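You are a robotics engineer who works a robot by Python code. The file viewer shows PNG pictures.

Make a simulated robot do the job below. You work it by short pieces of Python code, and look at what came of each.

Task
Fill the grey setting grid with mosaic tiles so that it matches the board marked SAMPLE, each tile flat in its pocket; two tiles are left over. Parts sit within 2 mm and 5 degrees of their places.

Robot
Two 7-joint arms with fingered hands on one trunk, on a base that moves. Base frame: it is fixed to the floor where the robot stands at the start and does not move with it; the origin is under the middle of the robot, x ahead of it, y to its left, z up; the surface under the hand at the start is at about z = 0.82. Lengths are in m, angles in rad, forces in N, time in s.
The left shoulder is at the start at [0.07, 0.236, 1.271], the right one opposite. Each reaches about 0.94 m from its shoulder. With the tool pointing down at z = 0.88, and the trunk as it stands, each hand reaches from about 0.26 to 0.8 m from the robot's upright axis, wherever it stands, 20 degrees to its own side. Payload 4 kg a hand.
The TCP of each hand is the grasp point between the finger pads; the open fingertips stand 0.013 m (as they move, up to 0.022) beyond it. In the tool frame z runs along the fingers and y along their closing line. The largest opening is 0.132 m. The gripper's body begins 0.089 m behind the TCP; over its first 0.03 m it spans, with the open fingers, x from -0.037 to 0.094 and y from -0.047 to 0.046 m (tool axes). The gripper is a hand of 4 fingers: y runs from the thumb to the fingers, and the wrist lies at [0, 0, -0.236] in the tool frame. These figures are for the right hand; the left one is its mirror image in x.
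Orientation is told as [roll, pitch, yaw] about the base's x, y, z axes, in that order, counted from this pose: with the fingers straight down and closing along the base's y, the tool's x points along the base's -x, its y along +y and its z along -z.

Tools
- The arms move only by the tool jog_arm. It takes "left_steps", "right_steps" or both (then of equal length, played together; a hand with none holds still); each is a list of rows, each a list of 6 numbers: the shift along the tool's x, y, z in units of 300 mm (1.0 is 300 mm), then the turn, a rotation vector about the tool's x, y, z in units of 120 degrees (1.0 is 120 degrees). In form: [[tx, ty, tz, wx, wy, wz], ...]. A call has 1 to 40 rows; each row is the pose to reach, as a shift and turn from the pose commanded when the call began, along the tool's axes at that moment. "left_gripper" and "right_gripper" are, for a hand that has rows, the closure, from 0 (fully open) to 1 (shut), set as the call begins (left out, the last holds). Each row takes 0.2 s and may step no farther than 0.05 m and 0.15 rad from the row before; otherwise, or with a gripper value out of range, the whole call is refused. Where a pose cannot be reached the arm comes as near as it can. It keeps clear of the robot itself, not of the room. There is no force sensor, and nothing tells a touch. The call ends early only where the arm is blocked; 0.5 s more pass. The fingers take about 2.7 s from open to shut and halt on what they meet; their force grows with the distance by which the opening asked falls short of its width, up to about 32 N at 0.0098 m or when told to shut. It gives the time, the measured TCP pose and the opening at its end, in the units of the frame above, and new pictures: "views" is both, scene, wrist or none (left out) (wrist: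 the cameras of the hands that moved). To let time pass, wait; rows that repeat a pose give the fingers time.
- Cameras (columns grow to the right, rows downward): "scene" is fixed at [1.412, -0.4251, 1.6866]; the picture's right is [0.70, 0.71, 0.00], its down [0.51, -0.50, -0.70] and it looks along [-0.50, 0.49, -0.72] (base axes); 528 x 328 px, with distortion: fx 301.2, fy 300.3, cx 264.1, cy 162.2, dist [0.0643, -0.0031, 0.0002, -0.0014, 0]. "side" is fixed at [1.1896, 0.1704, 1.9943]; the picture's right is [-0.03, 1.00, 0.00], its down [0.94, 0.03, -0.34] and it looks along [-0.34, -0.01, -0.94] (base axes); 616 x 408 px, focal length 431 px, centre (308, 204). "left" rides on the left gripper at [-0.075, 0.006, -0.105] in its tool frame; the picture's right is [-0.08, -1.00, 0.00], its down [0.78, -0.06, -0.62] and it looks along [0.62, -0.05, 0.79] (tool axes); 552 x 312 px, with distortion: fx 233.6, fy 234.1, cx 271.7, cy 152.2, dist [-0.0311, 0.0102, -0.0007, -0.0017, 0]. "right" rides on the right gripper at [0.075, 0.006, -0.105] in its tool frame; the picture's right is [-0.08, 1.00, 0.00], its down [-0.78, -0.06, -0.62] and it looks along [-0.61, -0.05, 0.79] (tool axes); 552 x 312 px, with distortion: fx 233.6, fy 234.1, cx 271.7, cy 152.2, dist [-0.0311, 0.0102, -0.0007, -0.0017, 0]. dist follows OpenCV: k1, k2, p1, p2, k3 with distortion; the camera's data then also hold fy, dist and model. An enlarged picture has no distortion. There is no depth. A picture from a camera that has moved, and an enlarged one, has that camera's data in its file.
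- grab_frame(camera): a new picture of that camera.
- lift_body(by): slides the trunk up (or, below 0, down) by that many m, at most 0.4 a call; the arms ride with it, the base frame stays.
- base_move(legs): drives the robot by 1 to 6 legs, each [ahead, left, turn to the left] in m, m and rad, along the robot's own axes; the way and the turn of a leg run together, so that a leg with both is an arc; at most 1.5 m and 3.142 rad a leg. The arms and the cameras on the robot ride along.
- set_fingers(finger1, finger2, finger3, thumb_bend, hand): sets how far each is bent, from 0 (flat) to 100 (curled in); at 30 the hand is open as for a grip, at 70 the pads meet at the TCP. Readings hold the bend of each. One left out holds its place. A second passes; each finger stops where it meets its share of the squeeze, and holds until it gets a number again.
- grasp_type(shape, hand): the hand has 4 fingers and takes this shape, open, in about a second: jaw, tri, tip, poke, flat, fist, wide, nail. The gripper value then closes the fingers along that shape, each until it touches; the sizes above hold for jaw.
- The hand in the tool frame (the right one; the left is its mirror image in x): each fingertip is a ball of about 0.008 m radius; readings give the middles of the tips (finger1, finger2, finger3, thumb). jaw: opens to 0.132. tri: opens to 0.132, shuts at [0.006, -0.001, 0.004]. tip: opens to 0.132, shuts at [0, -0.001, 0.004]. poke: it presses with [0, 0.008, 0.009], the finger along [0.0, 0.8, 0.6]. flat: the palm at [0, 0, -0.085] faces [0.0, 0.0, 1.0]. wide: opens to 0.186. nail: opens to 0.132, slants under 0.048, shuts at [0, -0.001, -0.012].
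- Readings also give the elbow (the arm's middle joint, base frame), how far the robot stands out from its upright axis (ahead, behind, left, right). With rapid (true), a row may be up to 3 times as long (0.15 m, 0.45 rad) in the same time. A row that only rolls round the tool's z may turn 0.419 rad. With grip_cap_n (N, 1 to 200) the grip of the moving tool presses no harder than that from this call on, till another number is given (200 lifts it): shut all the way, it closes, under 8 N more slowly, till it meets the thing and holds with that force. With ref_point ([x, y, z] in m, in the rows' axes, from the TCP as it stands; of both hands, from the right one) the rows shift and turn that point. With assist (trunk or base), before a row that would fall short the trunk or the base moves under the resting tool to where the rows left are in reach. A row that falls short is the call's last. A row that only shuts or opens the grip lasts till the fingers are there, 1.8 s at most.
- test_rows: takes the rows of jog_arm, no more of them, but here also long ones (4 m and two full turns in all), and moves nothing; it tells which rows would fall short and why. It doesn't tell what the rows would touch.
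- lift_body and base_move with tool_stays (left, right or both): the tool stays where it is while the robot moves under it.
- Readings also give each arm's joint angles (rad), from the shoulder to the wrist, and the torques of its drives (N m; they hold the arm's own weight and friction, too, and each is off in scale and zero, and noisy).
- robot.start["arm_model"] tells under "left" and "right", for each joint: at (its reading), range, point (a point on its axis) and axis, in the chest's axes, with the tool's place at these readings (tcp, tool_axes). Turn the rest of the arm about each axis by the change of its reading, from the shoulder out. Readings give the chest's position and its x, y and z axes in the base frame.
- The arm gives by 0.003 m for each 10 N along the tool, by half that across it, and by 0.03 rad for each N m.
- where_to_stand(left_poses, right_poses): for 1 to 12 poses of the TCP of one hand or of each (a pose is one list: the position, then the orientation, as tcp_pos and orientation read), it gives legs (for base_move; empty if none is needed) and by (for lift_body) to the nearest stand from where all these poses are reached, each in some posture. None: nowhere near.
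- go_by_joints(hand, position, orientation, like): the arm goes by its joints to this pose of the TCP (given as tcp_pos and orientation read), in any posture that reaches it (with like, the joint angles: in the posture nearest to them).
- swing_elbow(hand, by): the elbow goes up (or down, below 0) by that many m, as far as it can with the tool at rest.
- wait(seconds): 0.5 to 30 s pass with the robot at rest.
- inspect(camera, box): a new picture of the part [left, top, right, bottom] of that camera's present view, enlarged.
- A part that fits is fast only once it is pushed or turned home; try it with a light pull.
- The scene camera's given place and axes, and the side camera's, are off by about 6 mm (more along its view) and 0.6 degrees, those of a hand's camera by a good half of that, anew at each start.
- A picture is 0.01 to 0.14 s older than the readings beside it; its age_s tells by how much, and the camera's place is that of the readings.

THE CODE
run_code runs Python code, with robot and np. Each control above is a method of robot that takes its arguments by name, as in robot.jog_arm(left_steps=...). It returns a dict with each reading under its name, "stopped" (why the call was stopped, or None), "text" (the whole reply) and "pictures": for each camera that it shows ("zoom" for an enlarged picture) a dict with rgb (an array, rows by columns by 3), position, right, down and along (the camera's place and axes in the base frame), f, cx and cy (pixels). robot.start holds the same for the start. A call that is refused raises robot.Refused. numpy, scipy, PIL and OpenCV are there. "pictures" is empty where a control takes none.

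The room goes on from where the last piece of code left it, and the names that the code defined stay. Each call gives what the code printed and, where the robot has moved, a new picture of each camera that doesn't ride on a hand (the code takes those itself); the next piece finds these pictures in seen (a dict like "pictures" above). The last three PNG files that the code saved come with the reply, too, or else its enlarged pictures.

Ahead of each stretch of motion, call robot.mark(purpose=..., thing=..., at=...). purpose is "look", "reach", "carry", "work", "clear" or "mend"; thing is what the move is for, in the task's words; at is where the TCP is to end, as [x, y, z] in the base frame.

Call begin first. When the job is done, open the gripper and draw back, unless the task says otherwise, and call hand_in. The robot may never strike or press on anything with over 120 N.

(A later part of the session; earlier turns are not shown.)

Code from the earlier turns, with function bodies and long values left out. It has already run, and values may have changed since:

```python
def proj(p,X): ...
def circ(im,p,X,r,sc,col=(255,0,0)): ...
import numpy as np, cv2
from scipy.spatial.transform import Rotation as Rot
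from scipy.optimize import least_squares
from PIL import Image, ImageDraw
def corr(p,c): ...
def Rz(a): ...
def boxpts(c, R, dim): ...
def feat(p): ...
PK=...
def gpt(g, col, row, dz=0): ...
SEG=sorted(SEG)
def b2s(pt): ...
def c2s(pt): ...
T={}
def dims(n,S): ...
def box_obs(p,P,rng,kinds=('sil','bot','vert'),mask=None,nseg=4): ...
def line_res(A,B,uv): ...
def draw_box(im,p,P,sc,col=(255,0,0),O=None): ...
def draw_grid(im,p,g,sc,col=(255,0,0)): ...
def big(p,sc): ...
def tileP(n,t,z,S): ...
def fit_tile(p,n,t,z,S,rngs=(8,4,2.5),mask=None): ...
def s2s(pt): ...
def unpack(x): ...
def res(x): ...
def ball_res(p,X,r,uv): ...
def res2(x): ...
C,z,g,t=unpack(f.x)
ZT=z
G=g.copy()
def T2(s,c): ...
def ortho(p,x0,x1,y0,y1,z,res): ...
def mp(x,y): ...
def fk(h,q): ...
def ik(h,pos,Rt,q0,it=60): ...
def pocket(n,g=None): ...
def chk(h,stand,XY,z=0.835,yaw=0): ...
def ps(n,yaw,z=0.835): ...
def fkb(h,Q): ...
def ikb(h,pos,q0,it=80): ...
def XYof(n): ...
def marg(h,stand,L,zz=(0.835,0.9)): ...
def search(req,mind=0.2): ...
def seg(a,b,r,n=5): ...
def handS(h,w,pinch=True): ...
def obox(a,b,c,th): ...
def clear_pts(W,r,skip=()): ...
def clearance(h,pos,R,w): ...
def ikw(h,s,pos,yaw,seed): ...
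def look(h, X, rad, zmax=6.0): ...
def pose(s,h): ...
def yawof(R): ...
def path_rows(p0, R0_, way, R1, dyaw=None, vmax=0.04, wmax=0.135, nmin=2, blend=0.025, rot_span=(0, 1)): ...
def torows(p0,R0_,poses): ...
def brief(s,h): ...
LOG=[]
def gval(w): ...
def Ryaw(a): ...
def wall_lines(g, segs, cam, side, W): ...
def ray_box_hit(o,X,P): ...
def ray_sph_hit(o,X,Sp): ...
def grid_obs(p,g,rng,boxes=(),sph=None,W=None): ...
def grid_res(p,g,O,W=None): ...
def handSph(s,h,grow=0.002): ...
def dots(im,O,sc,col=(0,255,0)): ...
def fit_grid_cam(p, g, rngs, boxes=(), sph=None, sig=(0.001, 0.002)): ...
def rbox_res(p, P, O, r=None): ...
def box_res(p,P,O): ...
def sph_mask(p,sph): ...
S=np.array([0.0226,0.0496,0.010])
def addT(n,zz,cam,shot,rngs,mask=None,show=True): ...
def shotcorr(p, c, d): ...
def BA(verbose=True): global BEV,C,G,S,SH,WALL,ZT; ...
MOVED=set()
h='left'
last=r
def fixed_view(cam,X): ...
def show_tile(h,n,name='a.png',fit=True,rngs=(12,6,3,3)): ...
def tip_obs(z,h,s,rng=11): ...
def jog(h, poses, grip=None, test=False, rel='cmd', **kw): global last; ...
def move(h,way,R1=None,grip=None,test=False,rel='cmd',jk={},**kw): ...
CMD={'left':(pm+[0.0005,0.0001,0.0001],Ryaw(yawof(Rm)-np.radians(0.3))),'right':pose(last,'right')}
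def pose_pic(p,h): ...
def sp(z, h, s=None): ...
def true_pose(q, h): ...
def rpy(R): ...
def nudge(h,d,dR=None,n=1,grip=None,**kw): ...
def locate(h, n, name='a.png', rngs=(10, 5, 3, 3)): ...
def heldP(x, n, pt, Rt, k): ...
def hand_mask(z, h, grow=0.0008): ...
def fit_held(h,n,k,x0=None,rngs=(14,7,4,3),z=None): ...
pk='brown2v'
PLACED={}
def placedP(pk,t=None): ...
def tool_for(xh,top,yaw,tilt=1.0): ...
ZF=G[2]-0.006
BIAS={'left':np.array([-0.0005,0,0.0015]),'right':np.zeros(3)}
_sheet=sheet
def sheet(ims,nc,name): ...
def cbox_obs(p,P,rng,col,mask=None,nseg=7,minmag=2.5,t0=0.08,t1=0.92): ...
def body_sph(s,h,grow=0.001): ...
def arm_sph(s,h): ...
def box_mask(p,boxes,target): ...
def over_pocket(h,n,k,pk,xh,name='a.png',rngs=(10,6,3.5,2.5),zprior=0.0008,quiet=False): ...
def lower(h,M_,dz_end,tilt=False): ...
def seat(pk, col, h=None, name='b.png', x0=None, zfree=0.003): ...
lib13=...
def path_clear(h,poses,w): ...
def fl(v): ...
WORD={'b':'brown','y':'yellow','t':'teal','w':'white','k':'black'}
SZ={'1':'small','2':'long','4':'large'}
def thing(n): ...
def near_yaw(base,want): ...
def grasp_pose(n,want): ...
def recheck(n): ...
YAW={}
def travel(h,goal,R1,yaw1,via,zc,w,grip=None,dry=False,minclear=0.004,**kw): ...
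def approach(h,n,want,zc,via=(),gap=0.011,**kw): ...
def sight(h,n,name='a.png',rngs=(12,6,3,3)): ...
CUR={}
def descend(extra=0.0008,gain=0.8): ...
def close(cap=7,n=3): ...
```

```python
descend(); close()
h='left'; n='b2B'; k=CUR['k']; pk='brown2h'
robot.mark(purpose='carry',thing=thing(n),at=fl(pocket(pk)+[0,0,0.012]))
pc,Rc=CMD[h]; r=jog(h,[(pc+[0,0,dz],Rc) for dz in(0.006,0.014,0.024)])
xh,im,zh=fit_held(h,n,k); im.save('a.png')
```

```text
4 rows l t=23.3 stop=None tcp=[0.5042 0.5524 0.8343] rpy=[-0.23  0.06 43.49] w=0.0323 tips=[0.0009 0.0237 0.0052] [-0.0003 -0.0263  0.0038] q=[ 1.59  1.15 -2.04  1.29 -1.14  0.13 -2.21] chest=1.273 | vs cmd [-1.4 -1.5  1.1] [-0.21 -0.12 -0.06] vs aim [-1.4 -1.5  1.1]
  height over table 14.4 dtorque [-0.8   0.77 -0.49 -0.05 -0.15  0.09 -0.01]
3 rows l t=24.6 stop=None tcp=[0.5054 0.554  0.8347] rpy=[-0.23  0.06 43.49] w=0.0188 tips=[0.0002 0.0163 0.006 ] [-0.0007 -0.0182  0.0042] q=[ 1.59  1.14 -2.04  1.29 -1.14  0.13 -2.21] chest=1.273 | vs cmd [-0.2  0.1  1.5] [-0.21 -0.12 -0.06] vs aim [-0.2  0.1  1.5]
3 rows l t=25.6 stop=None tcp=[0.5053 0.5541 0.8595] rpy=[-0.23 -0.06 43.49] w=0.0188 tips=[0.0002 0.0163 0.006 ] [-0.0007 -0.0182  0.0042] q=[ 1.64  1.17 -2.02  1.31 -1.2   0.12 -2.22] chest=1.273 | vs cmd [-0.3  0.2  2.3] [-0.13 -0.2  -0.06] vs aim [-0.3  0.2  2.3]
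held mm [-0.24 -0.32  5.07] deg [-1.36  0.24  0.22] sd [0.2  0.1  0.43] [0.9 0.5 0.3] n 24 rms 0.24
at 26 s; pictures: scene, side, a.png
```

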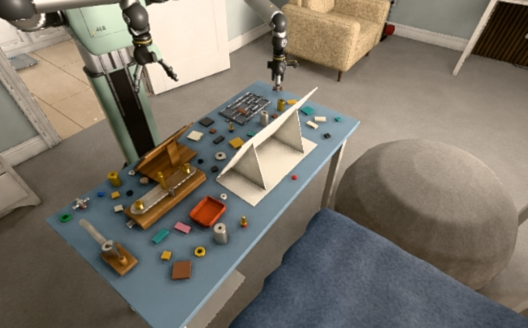

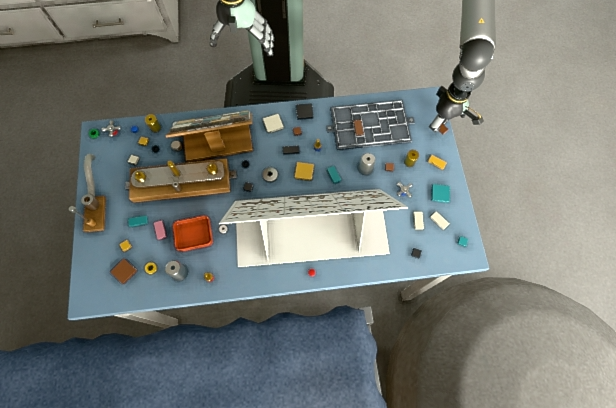

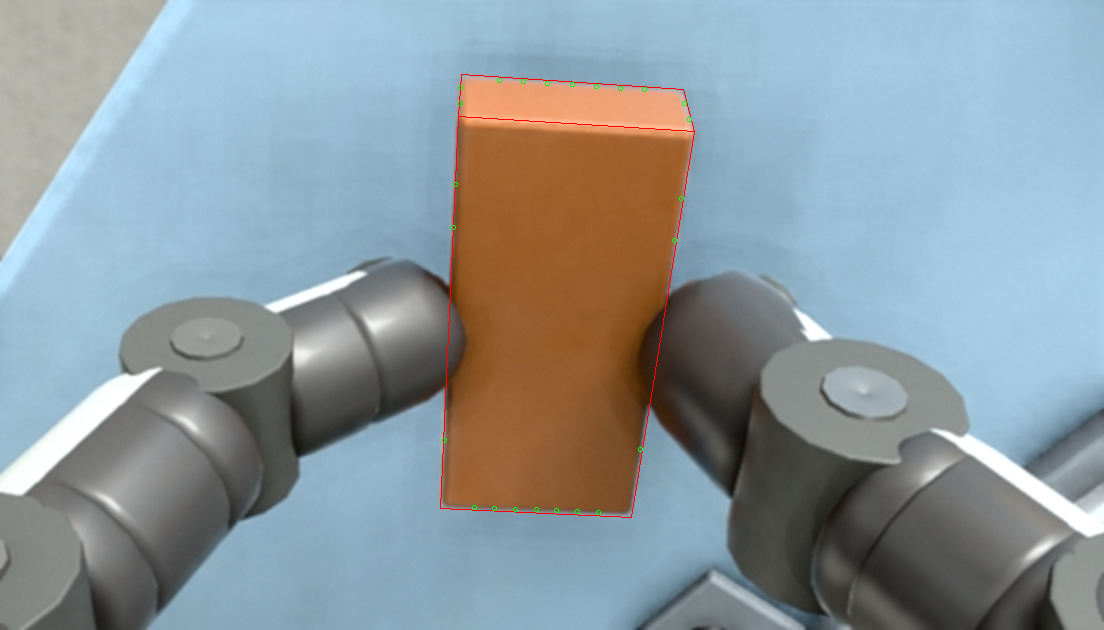

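```python
lib14=r'''
def hmap(XY):
    L=(XY-G[:2])@Rz(G[3])[:2,:2]; col=4-L[:,1]/G[4]; row=2.5-L[:,0]/G[4]; Hh=np.full(len(XY),ZF-G[2])
    for s in SEG:
        d=np.hypot(np.maximum(0,np.maximum(s[0]-col,col-s[2])),np.maximum(0,np.maximum(s[1]-row,row-s[3])))*G[4]
        Hh=np.maximum(Hh,np.where(d<0.002,-np.maximum(0,d-0.0005)*1.3,-1))
    for m in PLACED:
        c,r,w,hh=PK[m]; mg=0.0012/G[4]
        Hh=np.where((col>c+mg)&(col<c+w-mg)&(row>r+mg)&(row<r+hh-mg),ZF+S[2]-G[2],Hh)
    return Hh
def lowest(pk,yaw,w,ztop=0.0048,spare=True):
    # lowest height of the tile's underside over the ridges at which the fingers stay free, also as they open
    pts=[]; a=np.linspace(0,2*np.pi,16,endpoint=False)
    def ball(c,r):
        for e in np.radians([0,15,30,45,60,75]): pts.extend(np.c_[c[0]+r*np.sin(e)*np.cos(a),c[1]+r*np.sin(e)*np.sin(a),np.full(16,c[2]+r*np.cos(e))])
    for o in np.linspace(-0.002,0.005,6):
        for sg,r,zc,zn in((1,0.008,0.005,0.014),(-1,0.0092,0.004,0.0148)):
            y=sg*(w/2+r+o); ball([0,y,zc],r)
            pts.extend([[x,y+sg*dy,zn] for x in(-0.004,-0.002,0,0.002,0.004) for dy in(0.002,0.004,0.006)])
    n0=len(pts)
    for x in(0.023,-0.023):
        for y,z in((0.078,0.0035),(0.084,0.001),(0.09,-0.003)): ball([x,y,z],0.0085)
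    pts=np.array(pts); W=pts@Ryaw(yaw).T; need=hmap(W[:,:2]+pocket(pk)[:2])+pts[:,2]-(ztop+S[2])
    return need[:n0].max(),need[n0:].max()
def carry(pk,want,zc,via=(),xh=None,**kw):
    h,n,k,w=CUR['h'],CUR['n'],CUR['k'],CUR['w']; yaw=near_yaw(G[3],want); xh=np.r_[0,-0.0002,0.0048,0,0,0] if xh is None else xh
    c,r_,pw,ph=PK[pk]; along_cols=int(round((yaw-G[3])/(np.pi/2)))%2==0
    assert abs(S[(pw if along_cols else ph)-1]-w)<1e-6 and pw*ph==int(n[1]) and pk.startswith(WORD[n[0]]),'wrong pocket or direction'
    lo=lowest(pk,yaw,w); dz=max(-0.0012,lo[0]+0.0006,lo[1]+0.0012); hov=max(0.0065,dz+0.005); print('lowest',np.round(np.array(lo)*1000,1),'release at',round(dz*1000,1))
    ptg,Rtg=tool_for(xh,pocket(pk)+[0,0,hov+S[2]],yaw,tilt=0)
    if not kw.get('dry'): robot.mark(purpose='carry',thing=thing(n),at=fl(ptg-[0,0,hov-dz]))
    r=travel(h,ptg,Rtg,yaw,via,zc,w,vmax=0.036,**kw)
    if kw.get('dry'): return r
    CUR.update(pk=pk,dz=dz,xh=xh); return measure()
def measure(**kw):
    CUR['M']=over_pocket(CUR['h'],CUR['n'],CUR['k'],CUR['pk'],CUR['xh'],**kw); CUR['xh']=CUR['M']['xh']
def lower(gain=0.75,tilt=False,fr=(0.25,0.7,1.0)):
    h=CUR['h']; M_=CUR['M']; e=M_['e']; pc,Rc=CMD[h]; dR=Rz(-M_['ye'])
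    if tilt: dR=dR@Rot.from_rotvec(np.cross(M_['Rw'][:,2],[0,0,1.])).as_matrix()
    # the arm's own miss partly goes away by itself; the grip's offset does not
    miss=(M_['pp']-pc-BIAS[h])*[1,1,0]; lever=M_['bot']-M_['pp']; d=-e*[1,1,0]+(1-gain)*miss-(dR@lever-lever); dz=CUR['dz']-e[2]
    r=jog(h,[(pc+d+[0,0,dz*f_],dR@Rc) for f_ in fr]); measure(); return r
def release(gap=0.009):
    h=CUR['h']; robot.mark(purpose='clear',thing=thing(CUR['n']),at=fl(pose(last,h)[0]+[0,0,0.03]))
    r=nudge(h,[0,0,0],n=1,grip=gval(CUR['w']+gap)); x=seat(CUR['pk'],CUR['n'][0],h); PLACED[CUR['pk']]=CUR['n']; return x
'''
open('lib14.py','w').write(lib14); exec(lib14)
ZF=G[2]-0.0062
carry('brown2h',99,0.875,xh=xh*[1,1,1,0,0,1])
```

```text
lowest [ 0. -9.] release at 0.6
plan 11 rows; clearance 0.072 brass; every row is in reach left fingertips at the last pose, as now bent (base frame): [[0.36, 0.326, 0.85], [0.424, 0.312, 0.849], [0.367, 0.28, 0.85], [0.458, 0.318, 0.85]]
11 rows l t=28.1 stop=None tcp=[0.4418 0.3146 0.855 ] rpy=[ 0.46  0.17 98.61] w=0.0187 tips=[0.0002 0.0163 0.006 ] [-0.0007 -0.0182  0.0042] q=[ 1.57  1.04 -1.91  1.99 -1.26 -0.13 -0.5 ] chest=1.270 | vs cmd [ 0.6 -0.3  2.5] [-0.24  0.43 -0.21] vs aim [ 0.6 -0.3  2.5]
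held [-0.71 -0.42  4.36] [-1.6 -0.2  0.3] obs [(22, 0.5), (41, 0.9), (5, 1.0), (11, 0.6)] true-cmd [ 0.3 -0.4  2.7] true-read [-0.3 -0.1  0.1]
  bottom vs pocket (grid axes) mm [ 0.94 -0.11  8.86] yaw -0.39 tilt [1.9 0.3]
at 28 s; pictures: scene, side, a.png
```

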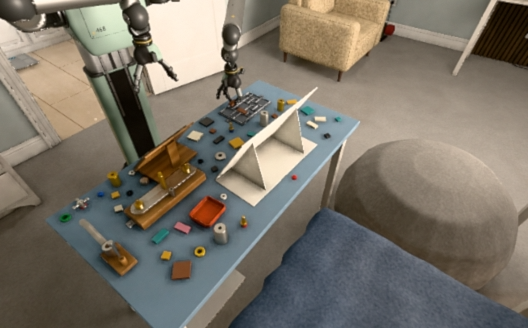

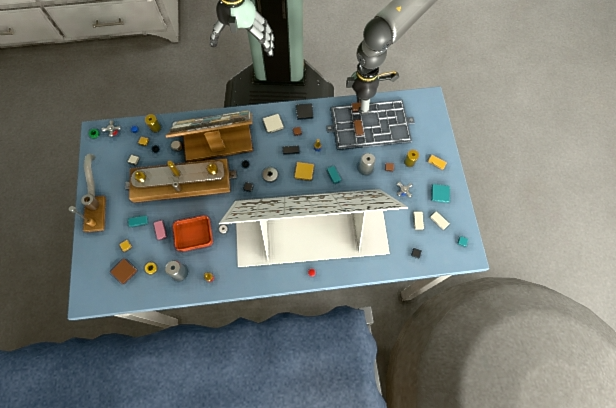

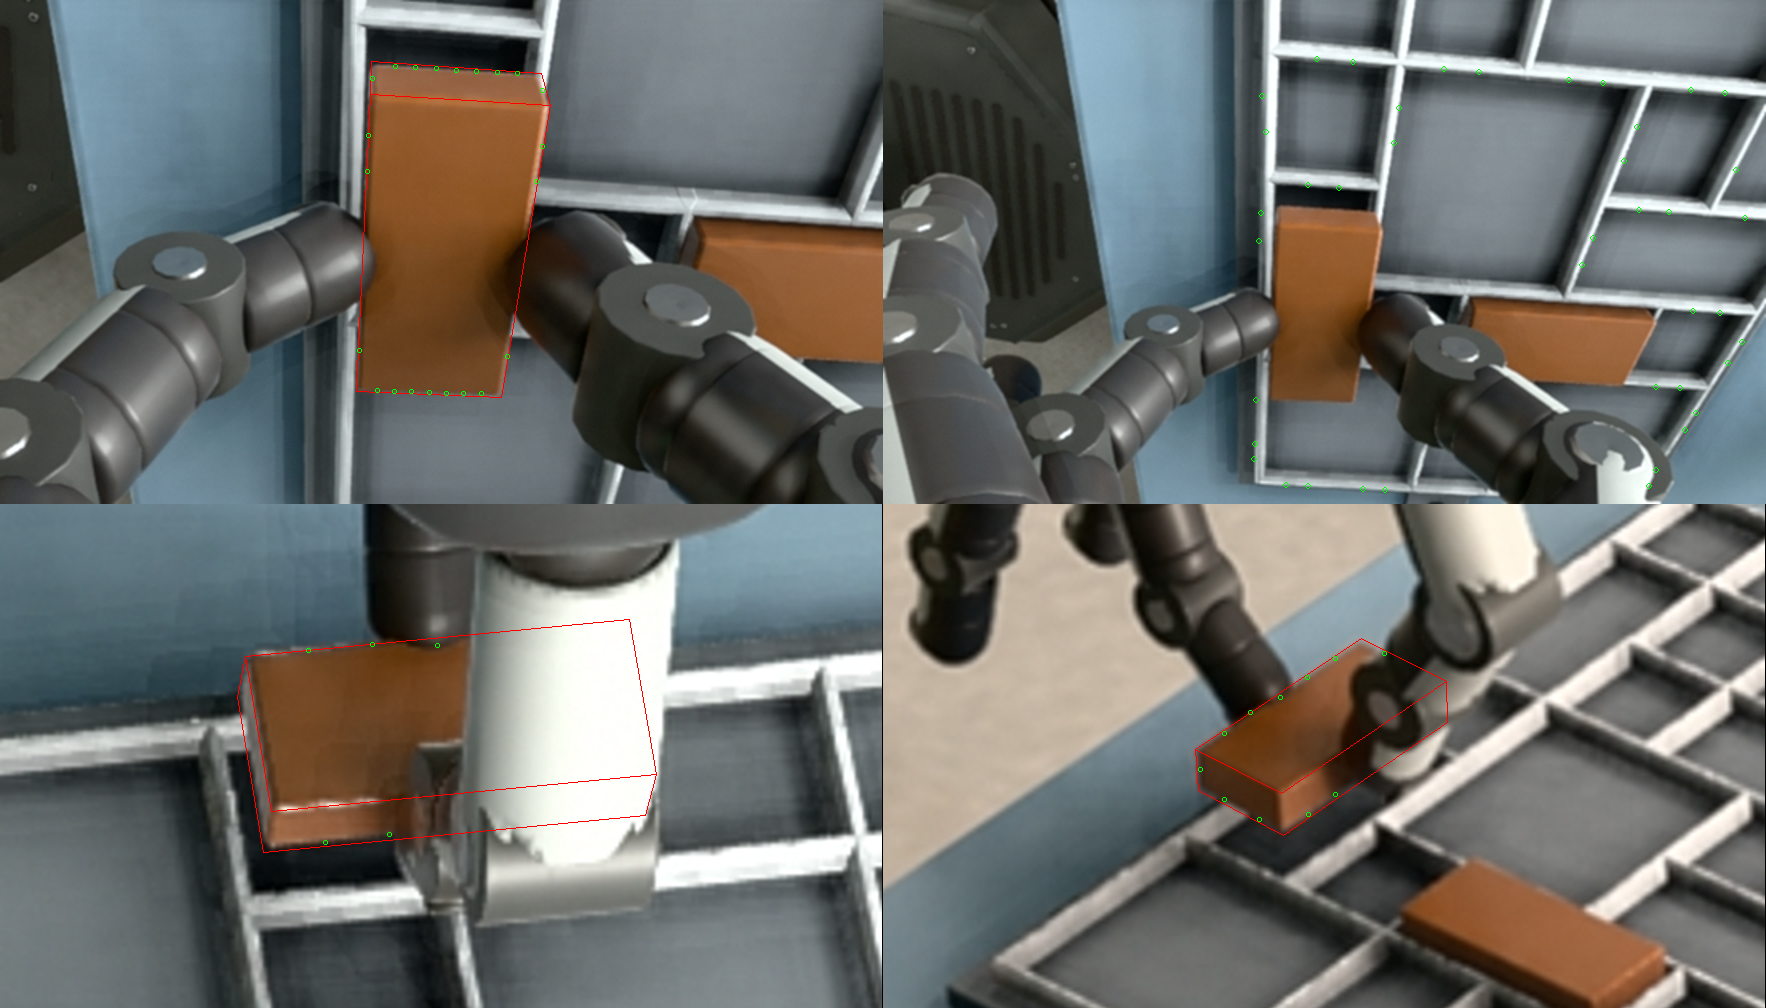

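```python
def sheet(ims,nc,name,wmax=1300):
    _sheet(ims,nc,name); im=Image.open(name)
    if im.width>wmax: im.resize((wmax,int(im.height*wmax/im.width)),Image.LANCZOS).save(name)
def ok_to_release(tol=0.0012):
    M_=CUR['M']; e=Rz(G[3]).T@M_['e']; L=0.025 if CUR['n'][1]!='1' else 0.011
    return np.abs(e[:2]).max()+abs(M_['ye'])*L*0.7<tol+0.0002 and e[2]<CUR['dz']+0.0017
def set_down():
    lower()
    if ok_to_release(): return release()
    print('NOT RELEASED')
set_down()
```

```text
3 rows l t=29.0 stop=None tcp=[0.4404 0.3143 0.8457] rpy=[ 0.52  0.29 99.06] w=0.0187 tips=[0.0002 0.0163 0.006 ] [-0.0007 -0.0182  0.0042] q=[ 1.56  1.04 -1.92  1.98 -1.24 -0.14 -0.5 ] chest=1.270 | vs cmd [-0.2 -0.5  1.5] [-0.36  0.46 -0.14] vs aim [-0.2 -0.5  1.5]
held [-0.68 -0.62  4.58] [-2.4  0.3  0. ] obs [(23, 0.4), (31, 1.2), (5, 1.0), (11, 0.5)] true-cmd [-0.6 -0.4  2.4] true-read [-0.4  0.1  1. ]
  bottom vs pocket (grid axes) mm [-0.5 -0.1  0.2] yaw 0.27 tilt [2.8 0.8]
1 rows l t=30.7 stop=None tcp=[0.4404 0.3145 0.8459] rpy=[ 0.52  0.17 99.06] w=0.0300 tips=[-0.0008  0.0241  0.0049] [ 0.0002 -0.0253  0.0038] q=[ 1.56  1.04 -1.92  1.98 -1.24 -0.14 -0.5 ] chest=1.270 | vs cmd [-0.2 -0.3  1.7] [-0.25  0.48 -0.14] vs aim [-0.2 -0.3  1.7]
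seat brown2h mm [ 0.35 -0.32  0.29] deg [0.6 0.7 0.4] [3, 6, 15]
at 31 s; pictures: scene, side, a.png, b.png
```

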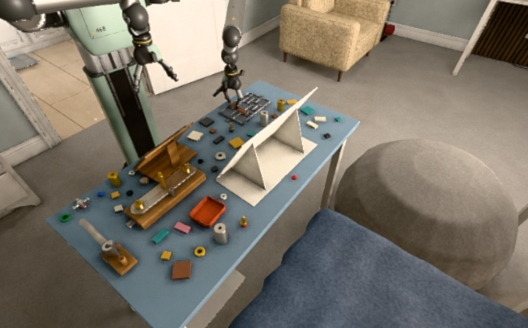

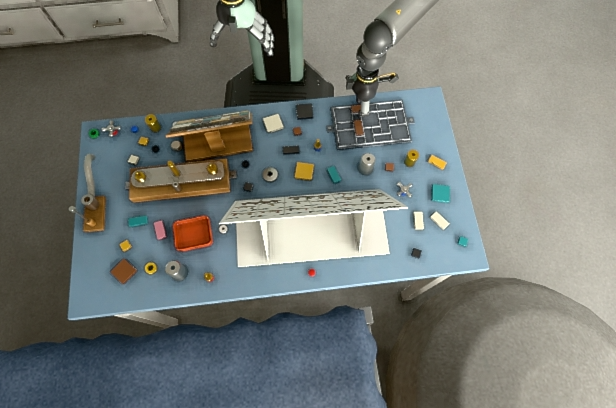

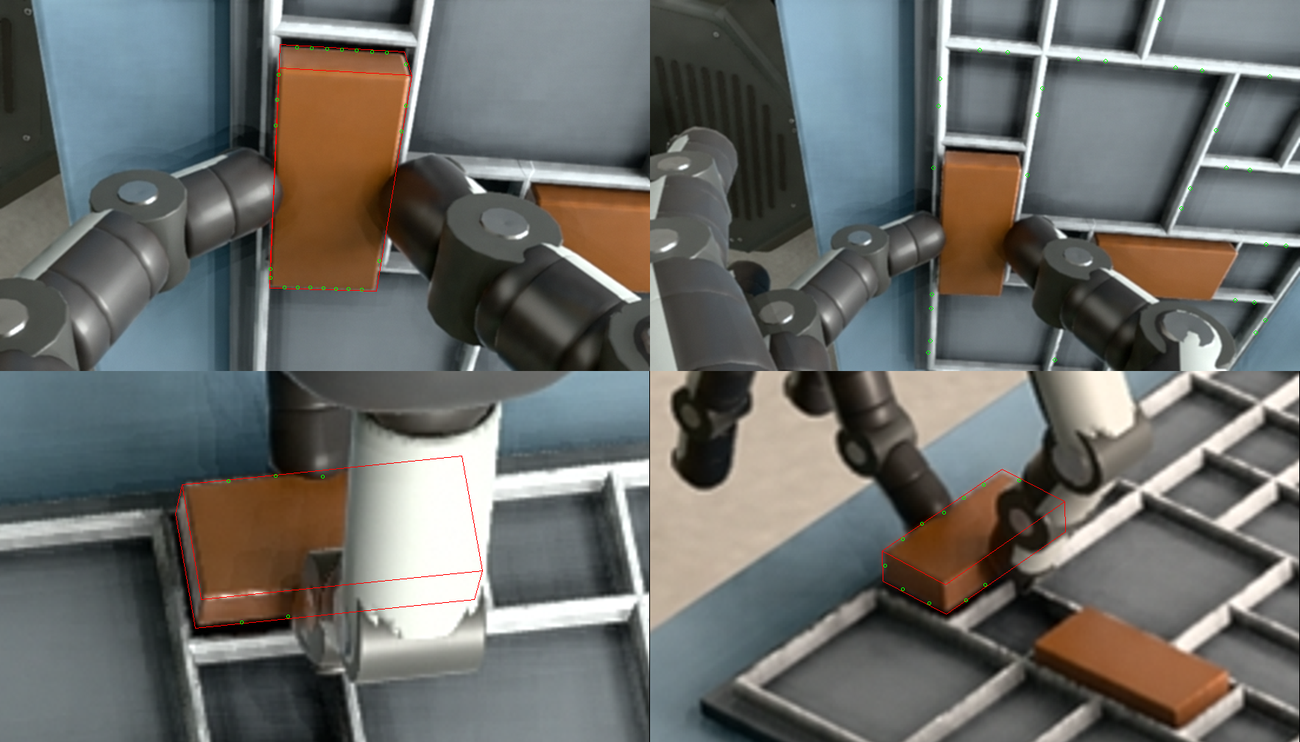

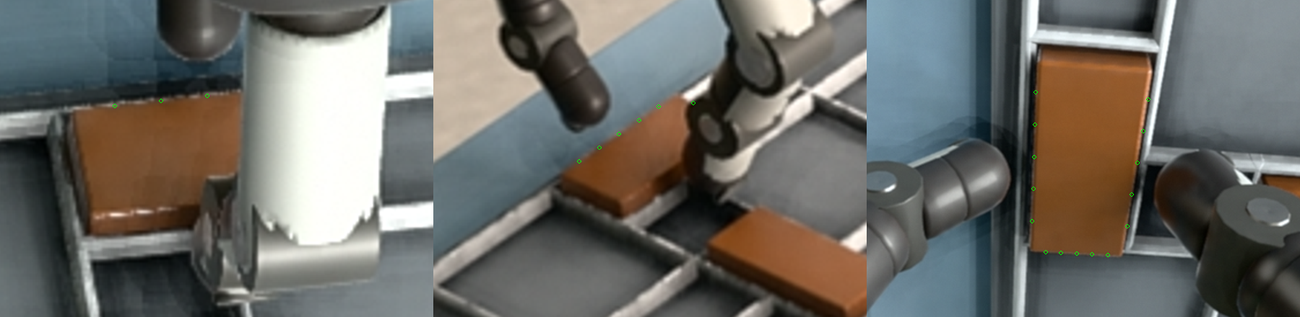

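```python
for l in LOG[-7:]: print(l[-1]['time'],l[-1]['left_bend'],l[-1]['left_fingertips'][0])
print(T['b1B'],np.degrees(T['b1B'][2])); recheck('b1B')
approach('left','b1B',84,0.885,via=[(0.55,0.40)],dry=True);
q=fixed_view('side',[0.62,0.40,0.83]); im=big(q,2); pg,R,k,w,yaw=grasp_pose('b1B',84)
for s_ in handS('left',0.034):
    if s_[2]>-0.05: circ(im,q,pg+R@s_[:3],s_[3],2)
im.save('a.png')
```

```text
22.2 [2.0, 60.0, 2.0, 60.0] [-0.0236, 0.1012, -0.0096]
23.3 [2.0, 60.0, 2.0, 60.0] [-0.0236, 0.1012, -0.0096]
24.6 [11.0, 64.0, 11.0, 65.0] [-0.0227, 0.0941, -0.0044]
25.6 [26.0, 64.0, 26.0, 65.0] [-0.0227, 0.0775, 0.0035]
28.1 [26.0, 65.0, 26.0, 65.0] [-0.0227, 0.0775, 0.0035]
29.0 [26.0, 65.0, 26.0, 65.0] [-0.0227, 0.0775, 0.0035]
30.7 [1.0, 60.0, 4.0, 61.0] [-0.023, 0.1016, -0.0121]
[0.6341 0.4043 1.5174] 86.93944761014598
recheck b1B 18 1.1 [ 0.   0.  -0.4]
plan 10 rows; clearance 0.019 cross; every row is in reach left fingertips at the last pose, as now bent (base frame): [[0.534, 0.433, 0.868], [0.61, 0.406, 0.851], [0.533, 0.387, 0.866], [0.659, 0.403, 0.852]]
at 31 s; pictures: scene, side, a.png
```

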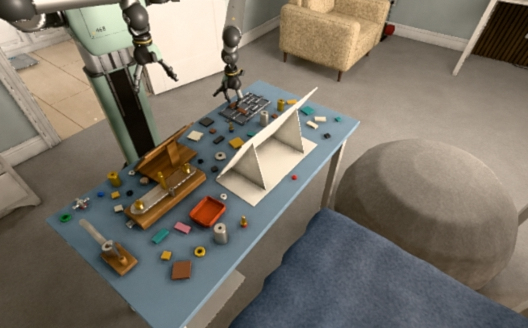

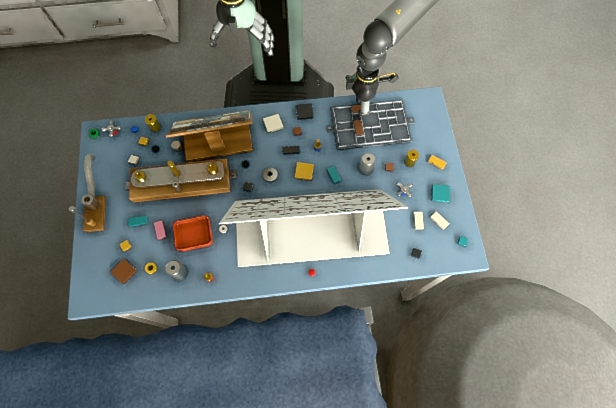

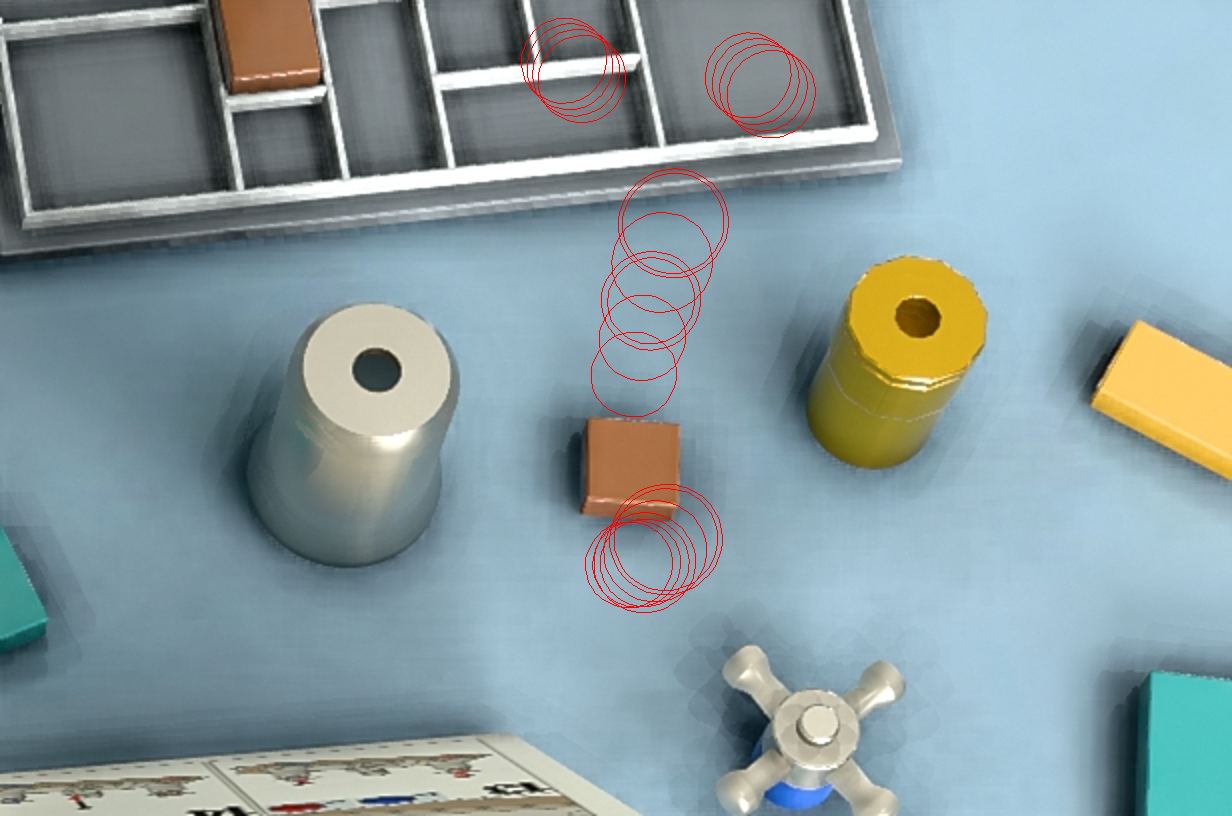

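```python
_handS=handS
def handS(h,w,pinch=True):
    s=_handS(h,w,pinch); ex=[]
    for x in(0.023,-0.023): ex+=seg([x,0.062,-0.04],[x,0.075,-0.018],0.0105,3)+seg([x,0.075,-0.018],[x,0.078,0.003],0.009,3)+[[x,0.09,-0.002,0.009]]
    return np.r_[s,ex]
def sight_ok():
    return len(CUR['O'])>=12 and np.abs((CUR['pp']-pose(last,CUR['h'])[0])).max()<0.0035 and np.abs((CUR['pg']-CUR['pp'])[:2]).max()<0.0045
def pick():
    assert sight_ok(),'sight doubtful'
    descend(); r=close(n=1); w=last[CUR['h']+'_width']
    assert CUR['w']-0.0055<w<CUR['w']+0.003,'width wrong'
approach('left','b1B',84,0.885,via=[(0.55,0.40)]); pick()
im=Image.open('a.png'); im.save('c.png')
carry('brown1f',99,0.875)
```

```text
plan 10 rows; clearance 0.019 cross; every row is in reach left fingertips at the last pose, as now bent (base frame): [[0.534, 0.433, 0.868], [0.61, 0.406, 0.851], [0.533, 0.387, 0.866], [0.659, 0.403, 0.852]]
10 rows l t=33.2 stop=None tcp=[0.6343 0.4058 0.8541] rpy=[ 0.46  0.46 87.03] w=0.0314 tips=[-0.0008  0.0241  0.0049] [ 0.0002 -0.0263  0.0044] q=[ 1.6   0.66 -2.05  0.99 -1.19  0.27 -1.25] chest=1.270 | vs cmd [-0.5  1.5 -0.3] [-0.43  0.48  0.09] vs aim [-0.5  1.5 -0.3]
sight b1B 32 rms 0.49 true-read [-1.7  1.   0. ] true-cmd [-2.2  2.5 -0.3] to go [  1.2  -2.5 -19.7] yaw 0.1
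4 rows l t=34.3 stop=None tcp=[0.6361 0.4017 0.8358] rpy=[ 0.46  0.46 87.03] w=0.0314 tips=[-0.0008  0.0241  0.0049] [ 0.0002 -0.0263  0.0044] q=[ 1.56  0.64 -2.05  0.96 -1.16  0.27 -1.25] chest=1.270 | vs cmd [ 0.3 -0.6  1.9] [-0.43  0.48 -0.03] vs aim [ 0.3 -0.6  1.9]
  height over table 15.9 dtorque [-0.68 -0.57 -0.21 -0.43 -0.04 -0.01 -0.07]
1 rows l t=35.6 stop=None tcp=[0.6361 0.4016 0.8355] rpy=[ 0.34  0.34 87.03] w=0.0182 tips=[-0.0001  0.0169  0.0047] [ 0.0004 -0.02    0.0036] q=[ 1.56  0.64 -2.05  0.96 -1.16  0.27 -1.25] chest=1.270 | vs cmd [ 0.3 -0.7  1.6] [-0.33  0.36 -0.03] vs aim [ 0.3 -0.7  1.6]
lowest [-2.8  1. ] release at 2.2
plan 8 rows; clearance 0.021 cross; every row is in reach left fingertips at the last pose, as now bent (base frame): [[0.418, 0.376, 0.859], [0.498, 0.365, 0.849], [0.424, 0.33, 0.86], [0.533, 0.37, 0.85]]
8 rows l t=37.6 stop=None tcp=[0.5141 0.3669 0.8535] rpy=[ 0.11  0.23 98.78] w=0.0174 tips=[-0.0001  0.0169  0.0047] [ 0.0004 -0.0177  0.0039] q=[ 1.59  0.99 -1.92  1.67 -1.23 -0.02 -0.74] chest=1.270 | vs cmd [-0.8 -0.5  0.6] [-0.24  0.08 -0.04] vs aim [-0.8 -0.5  0.6]
held [-1.   -0.56  5.51] [ 0.4 -0.5 -1.2] obs [(19, 0.4), (39, 0.9), (4, 0.8), (7, 0.8)] true-cmd [-1.  -0.   0.8] true-read [-0.2  0.5  0.2]
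  bottom vs pocket (grid axes) mm [0.49 1.01 6.33] yaw 1.1 tilt [-0.4 -0.5]
at 38 s; pictures: scene, side, c.png, a.png
```

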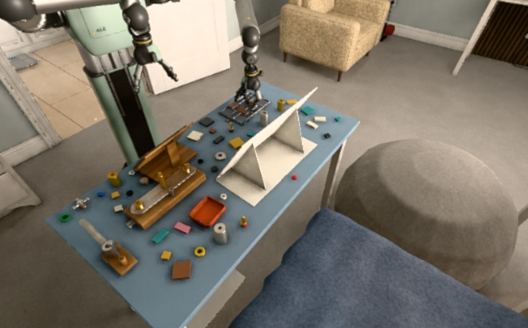

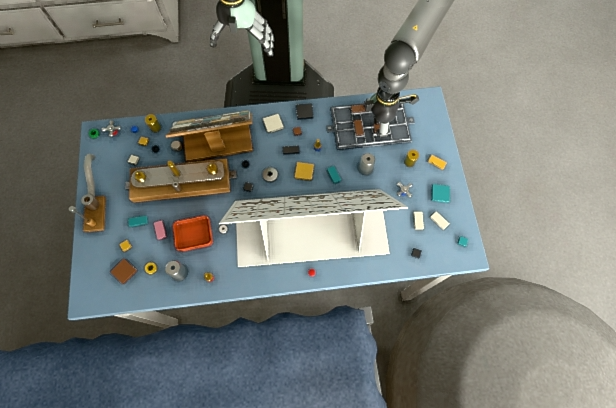

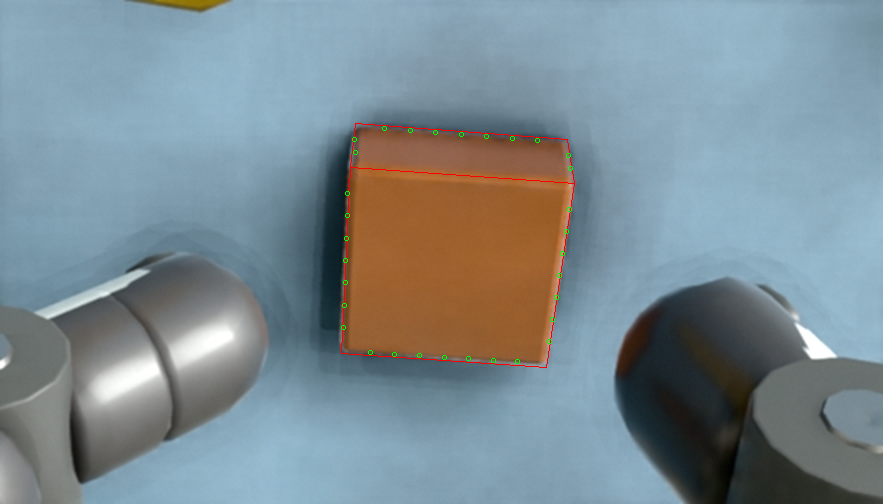

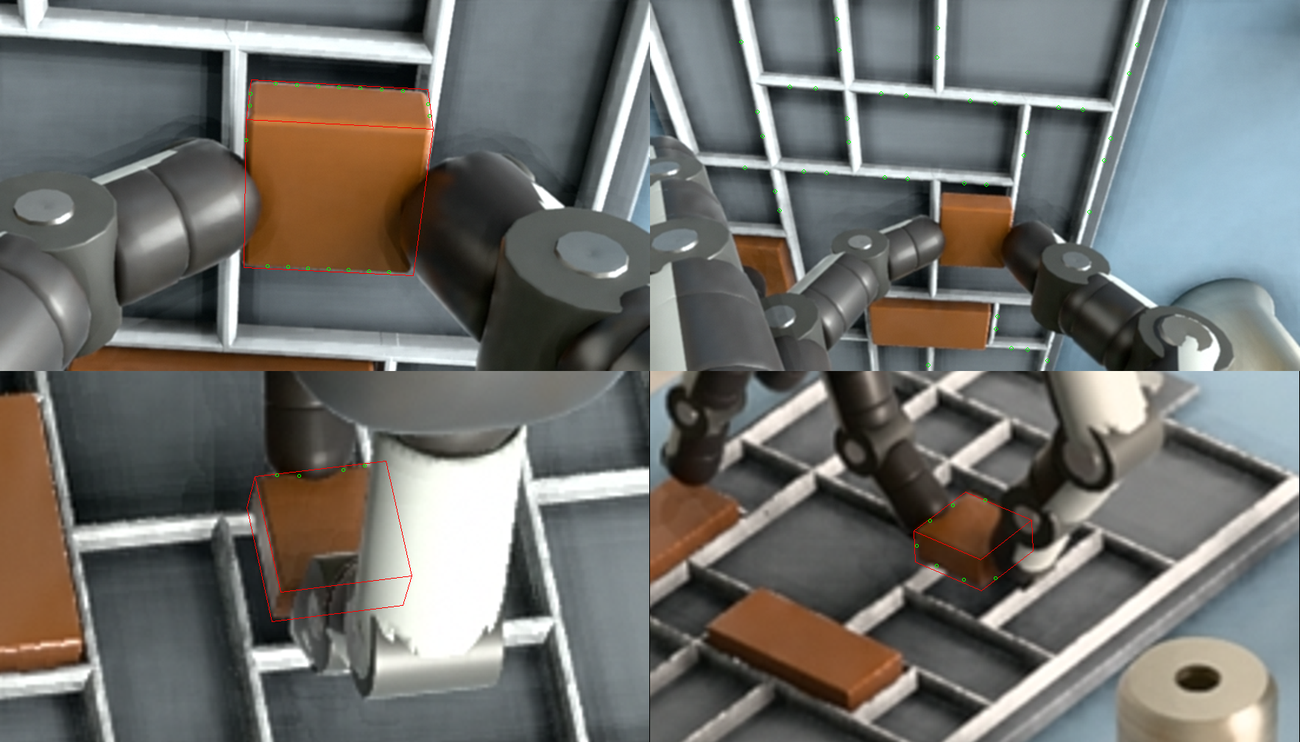

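```python
CUR['dz']=0.0015
set_down()
```

```text
3 rows l t=38.6 stop=None tcp=[0.5142 0.3661 0.8485] rpy=[-0.06  0.29 97.8 ] w=0.0174 tips=[-0.0001  0.0169  0.0047] [ 0.0004 -0.0177  0.0039] q=[ 1.58  0.99 -1.93  1.66 -1.22 -0.02 -0.76] chest=1.269 | vs cmd [-0.3 -0.3  0.5] [-0.28 -0.1   0.09] vs aim [-0.3 -0.3  0.5]
held [-1.06 -0.63  5.37] [-0.4 -0.8 -0.7] obs [(20, 0.3), (35, 1.0), (5, 1.1), (7, 0.5)] true-cmd [-1.5  0.1  1.1] true-read [-1.2  0.4  0.7]
  bottom vs pocket (grid axes) mm [-0.61  0.33  1.94] yaw -0.44 tilt [ 0.4 -0.6]
1 rows l t=40.3 stop=None tcp=[0.5142 0.3661 0.8485] rpy=[-0.06  0.29 97.8 ] w=0.0304 tips=[-0.0002  0.024   0.0062] [-0.0002 -0.0266  0.0035] q=[ 1.58  0.99 -1.93  1.66 -1.22 -0.02 -0.76] chest=1.269 | vs cmd [-0.3 -0.3  0.5] [-0.28 -0.1   0.09] vs aim [-0.3 -0.3  0.5]
seat brown1f mm [-0.57 -0.17  0.33] deg [ 1.1  1.1 -0.1] [5, 4, 15]
at 40 s; pictures: scene, side, a.png, b.png
```

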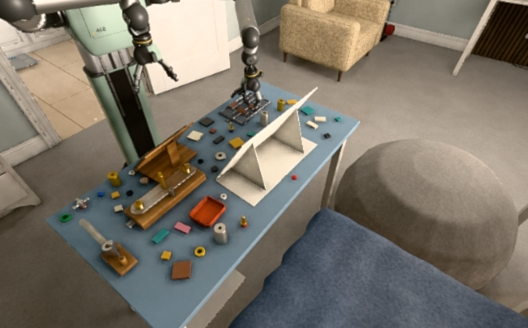

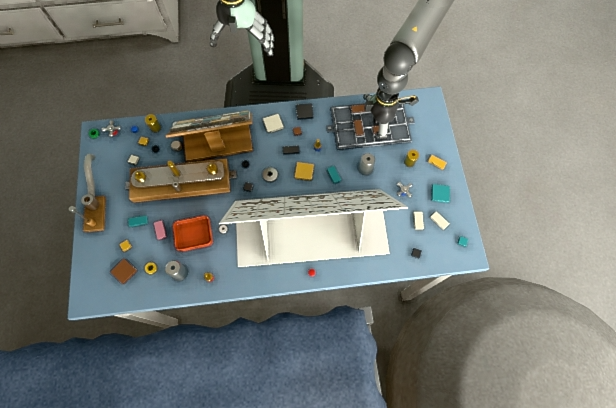

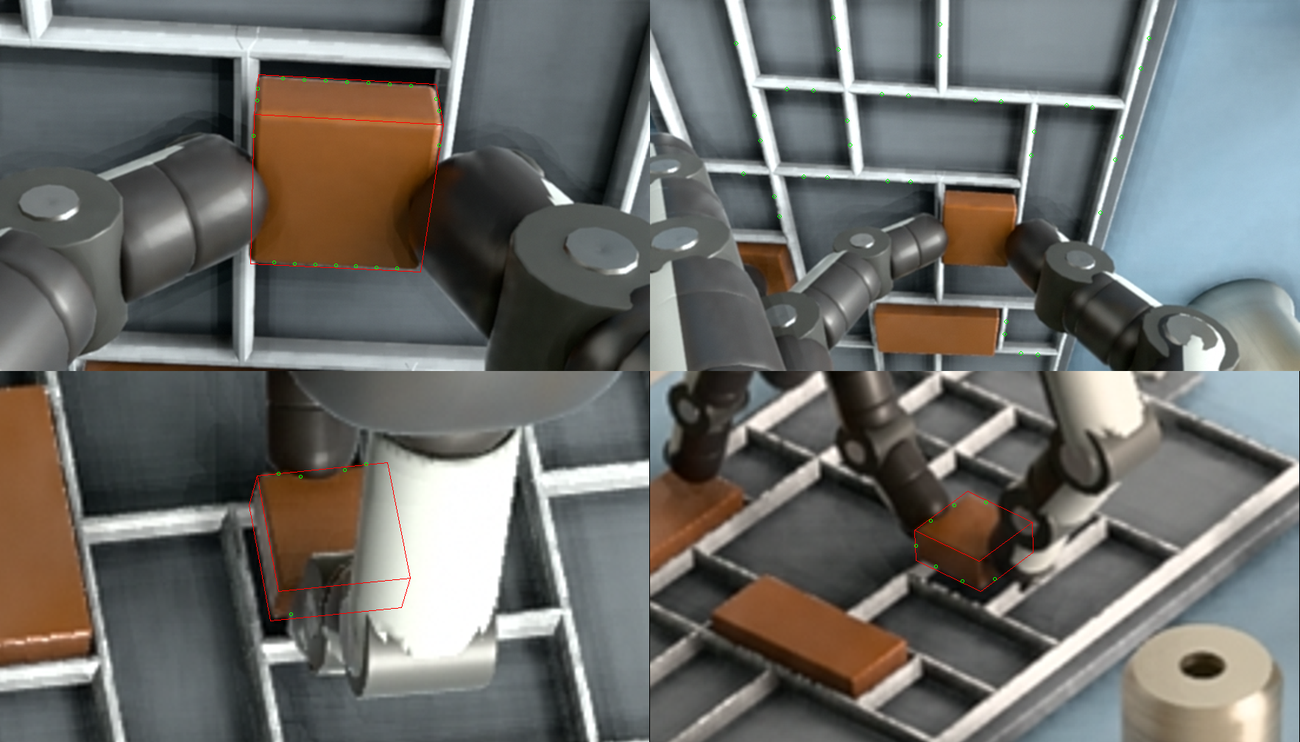

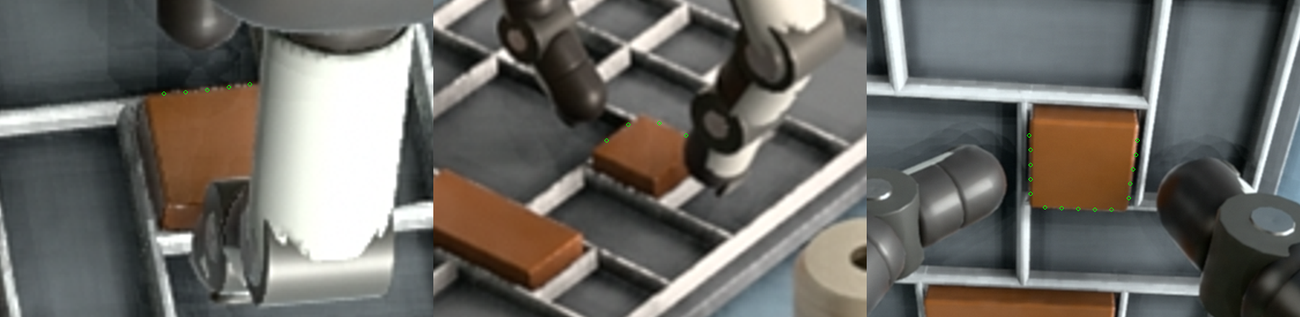

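```python
OTHER=[]
_jog=jog
def jog(h,poses,grip=None,test=False,rel='cmd',**kw):
    if OTHER:
        h2,goal,R2=OTHER[0]; p2,Rc2=CMD[h2]; N=len(poses); w=Rot.from_matrix(R2@Rc2.T).as_rotvec()
        fr=[(1-np.cos(np.pi*(i+1)/N))/2*0.5+0.5*(i+1)/N for i in range(N)]
        rows=torows(p2,Rc2,[(p2+(np.array(goal)-p2)*f_,Rot.from_rotvec(w*f_).as_matrix()@Rc2) for f_ in fr])
        if test:
            p0,Rr=CMD[h]; return robot.test_rows(**{h+'_steps':torows(p0,Rr,poses),h2+'_steps':rows})
        kw[h2+'_steps']=rows; r=_jog(h,poses,grip,test,rel,**kw); CMD[h2]=(np.array(goal),R2); OTHER.clear(); print('   ',brief(r,h2)); return r
    return _jog(h,poses,grip,test,rel,**kw)
OTHER.append(('right',[0.42,-0.27,1.06],Ryaw(0)))
recheck('b1A')
approach('left','b1A',15,0.88,via=[(0.48,0.22)],dry=True);
```

```text
recheck b1A 18 0.5 [-0.2  0.   0.1]
plan 14 rows; clearance 0.030 cart; every row is in reach left fingertips at the last pose, as now bent (base frame): [[0.518, 0.224, 0.863], [0.517, 0.148, 0.85], [0.473, 0.217, 0.868], [0.531, 0.101, 0.853]] right fingertips at the last pose, as now bent (base frame): [[0.395, -0.198, 1.056], [0.418, -0.198, 1.056], [0.441, -0.198, 1.056], [0.417, -0.347, 1.057]]
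at 40 s; pictures: scene, side, 296_zoom.png
```

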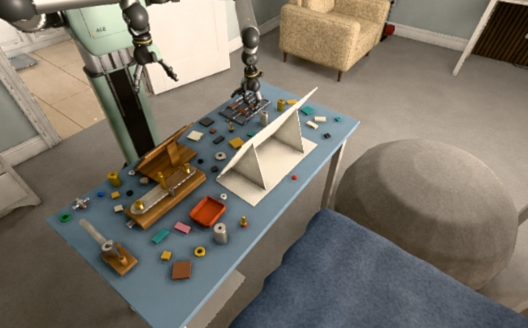

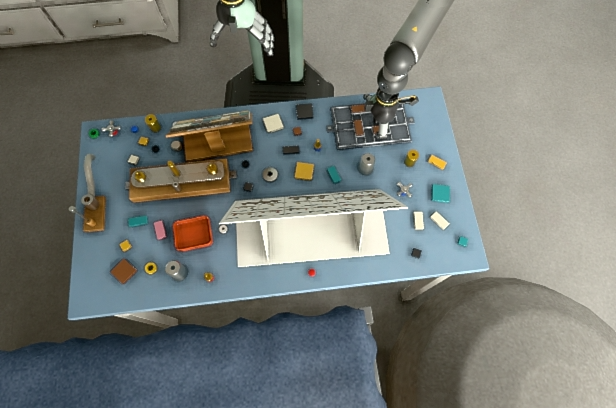

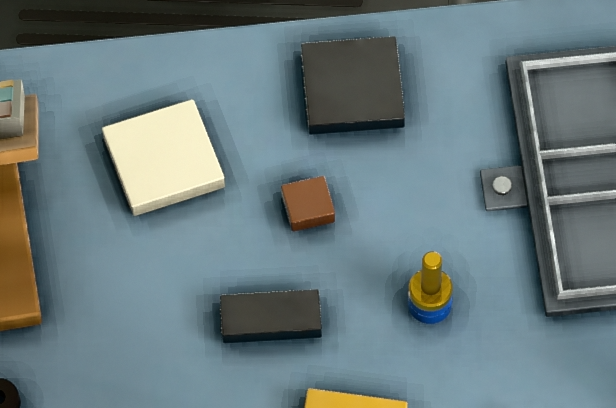

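```python
approach('left','b1A',15,0.88,via=[(0.48,0.22)]); pick()
Image.open('a.png').resize((600,343)).save('c.png')
carry('brown1n',9,0.875,via=[(0.49,0.2)])
```

```text
plan 14 rows; clearance 0.030 cart; every row is in reach left fingertips at the last pose, as now bent (base frame): [[0.518, 0.224, 0.863], [0.517, 0.148, 0.85], [0.473, 0.217, 0.868], [0.531, 0.101, 0.853]] right fingertips at the last pose, as now bent (base frame): [[0.395, -0.198, 1.056], [0.418, -0.198, 1.056], [0.441, -0.198, 1.056], [0.417, -0.347, 1.057]]
14 rows l t=44.3 stop=None tcp=[0.523  0.1245 0.8573] rpy=[-0.17  0.11 16.79] w=0.0318 tips=[0.0006 0.0249 0.0065] [-0.0002 -0.0266  0.0035] q=[ 1.63  0.44 -1.97  1.66 -1.19  0.02 -1.64] chest=1.270 | vs cmd [-1.4 -0.9  2.9] [-0.2   0.06  0.12] vs aim [-1.4 -0.9  2.9]
    r t=44.3 stop=None tcp=[ 0.4183 -0.2719  1.061 ] rpy=[0.06 0.11 0.  ] w=0.1318 tips=[-0.0001  0.0739  0.0057] [ 0.0002 -0.0742  0.0041] q=[ 2.35  0.94 -2.16  2.25 -1.35  0.38  1.22] chest=1.270
sight b1A 32 rms 0.32 true-read [1.8 1.4 0. ] true-cmd [0.4 0.5 2.9] to go [ -1.4  -0.5 -22.9] yaw -0.1
4 rows l t=45.4 stop=None tcp=[0.5221 0.1241 0.8353] rpy=[-0.11  0.11 16.79] w=0.0324 tips=[-0.0003  0.0251  0.0051] [-0.0002 -0.0266  0.0035] q=[ 1.59  0.43 -1.98  1.63 -1.16 -0.01 -1.65] chest=1.269 | vs cmd [-1.1 -0.9  4.6] [-0.14  0.08  0.18] vs aim [-1.1 -0.9  4.6]
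  height over table 15.4 dtorque [-1.88  0.3  -1.05  0.27  0.33 -0.14 -0.04]
1 rows l t=46.1 stop=None tcp=[0.5243 0.1232 0.8341] rpy=[-0.11  0.11 16.79] w=0.0209 tips=[-0.0001  0.0191  0.0066] [ 0.0005 -0.0216  0.0038] q=[ 1.59  0.43 -1.98  1.63 -1.16 -0.01 -1.66] chest=1.269 | vs cmd [ 1.1 -1.8  3.4] [-0.14  0.08  0.18] vs aim [ 1.1 -1.8  3.4]
lowest [-2.8 -9. ] release at -1.2
plan 12 rows; clearance 0.028 cart; every row is in reach left fingertips at the last pose, as now bent (base frame): [[0.465, 0.489, 0.864], [0.454, 0.405, 0.847], [0.419, 0.483, 0.865], [0.461, 0.365, 0.85]]
12 rows l t=49.5 stop=None tcp=[0.4566 0.3856 0.852 ] rpy=[-0.11  0.11  8.59] w=0.0183 tips=[0.0005 0.0165 0.0048] [-0.0002 -0.0189  0.0028] q=[ 1.72  1.12 -2.12  1.86 -1.15 -0.05 -2.28] chest=1.273 | vs cmd [-1.1 -0.4 -0.2] [-0.13  0.1  -0.22] vs aim [-1.1 -0.4 -0.2]
held [ 0.64 -0.93  4.92] [-1.2  0.3 -0.6] obs [(18, 0.4), (39, 0.7), (14, 0.9), (7, 0.7)] true-cmd [-0.4  0.7  0.2] true-read [0.7 1.1 0.4]
  bottom vs pocket (grid axes) mm [-0.06  0.06  5.57] yaw 0.39 tilt [ 0.7 -1. ]
at 50 s; pictures: scene, side, c.png, a.png
```

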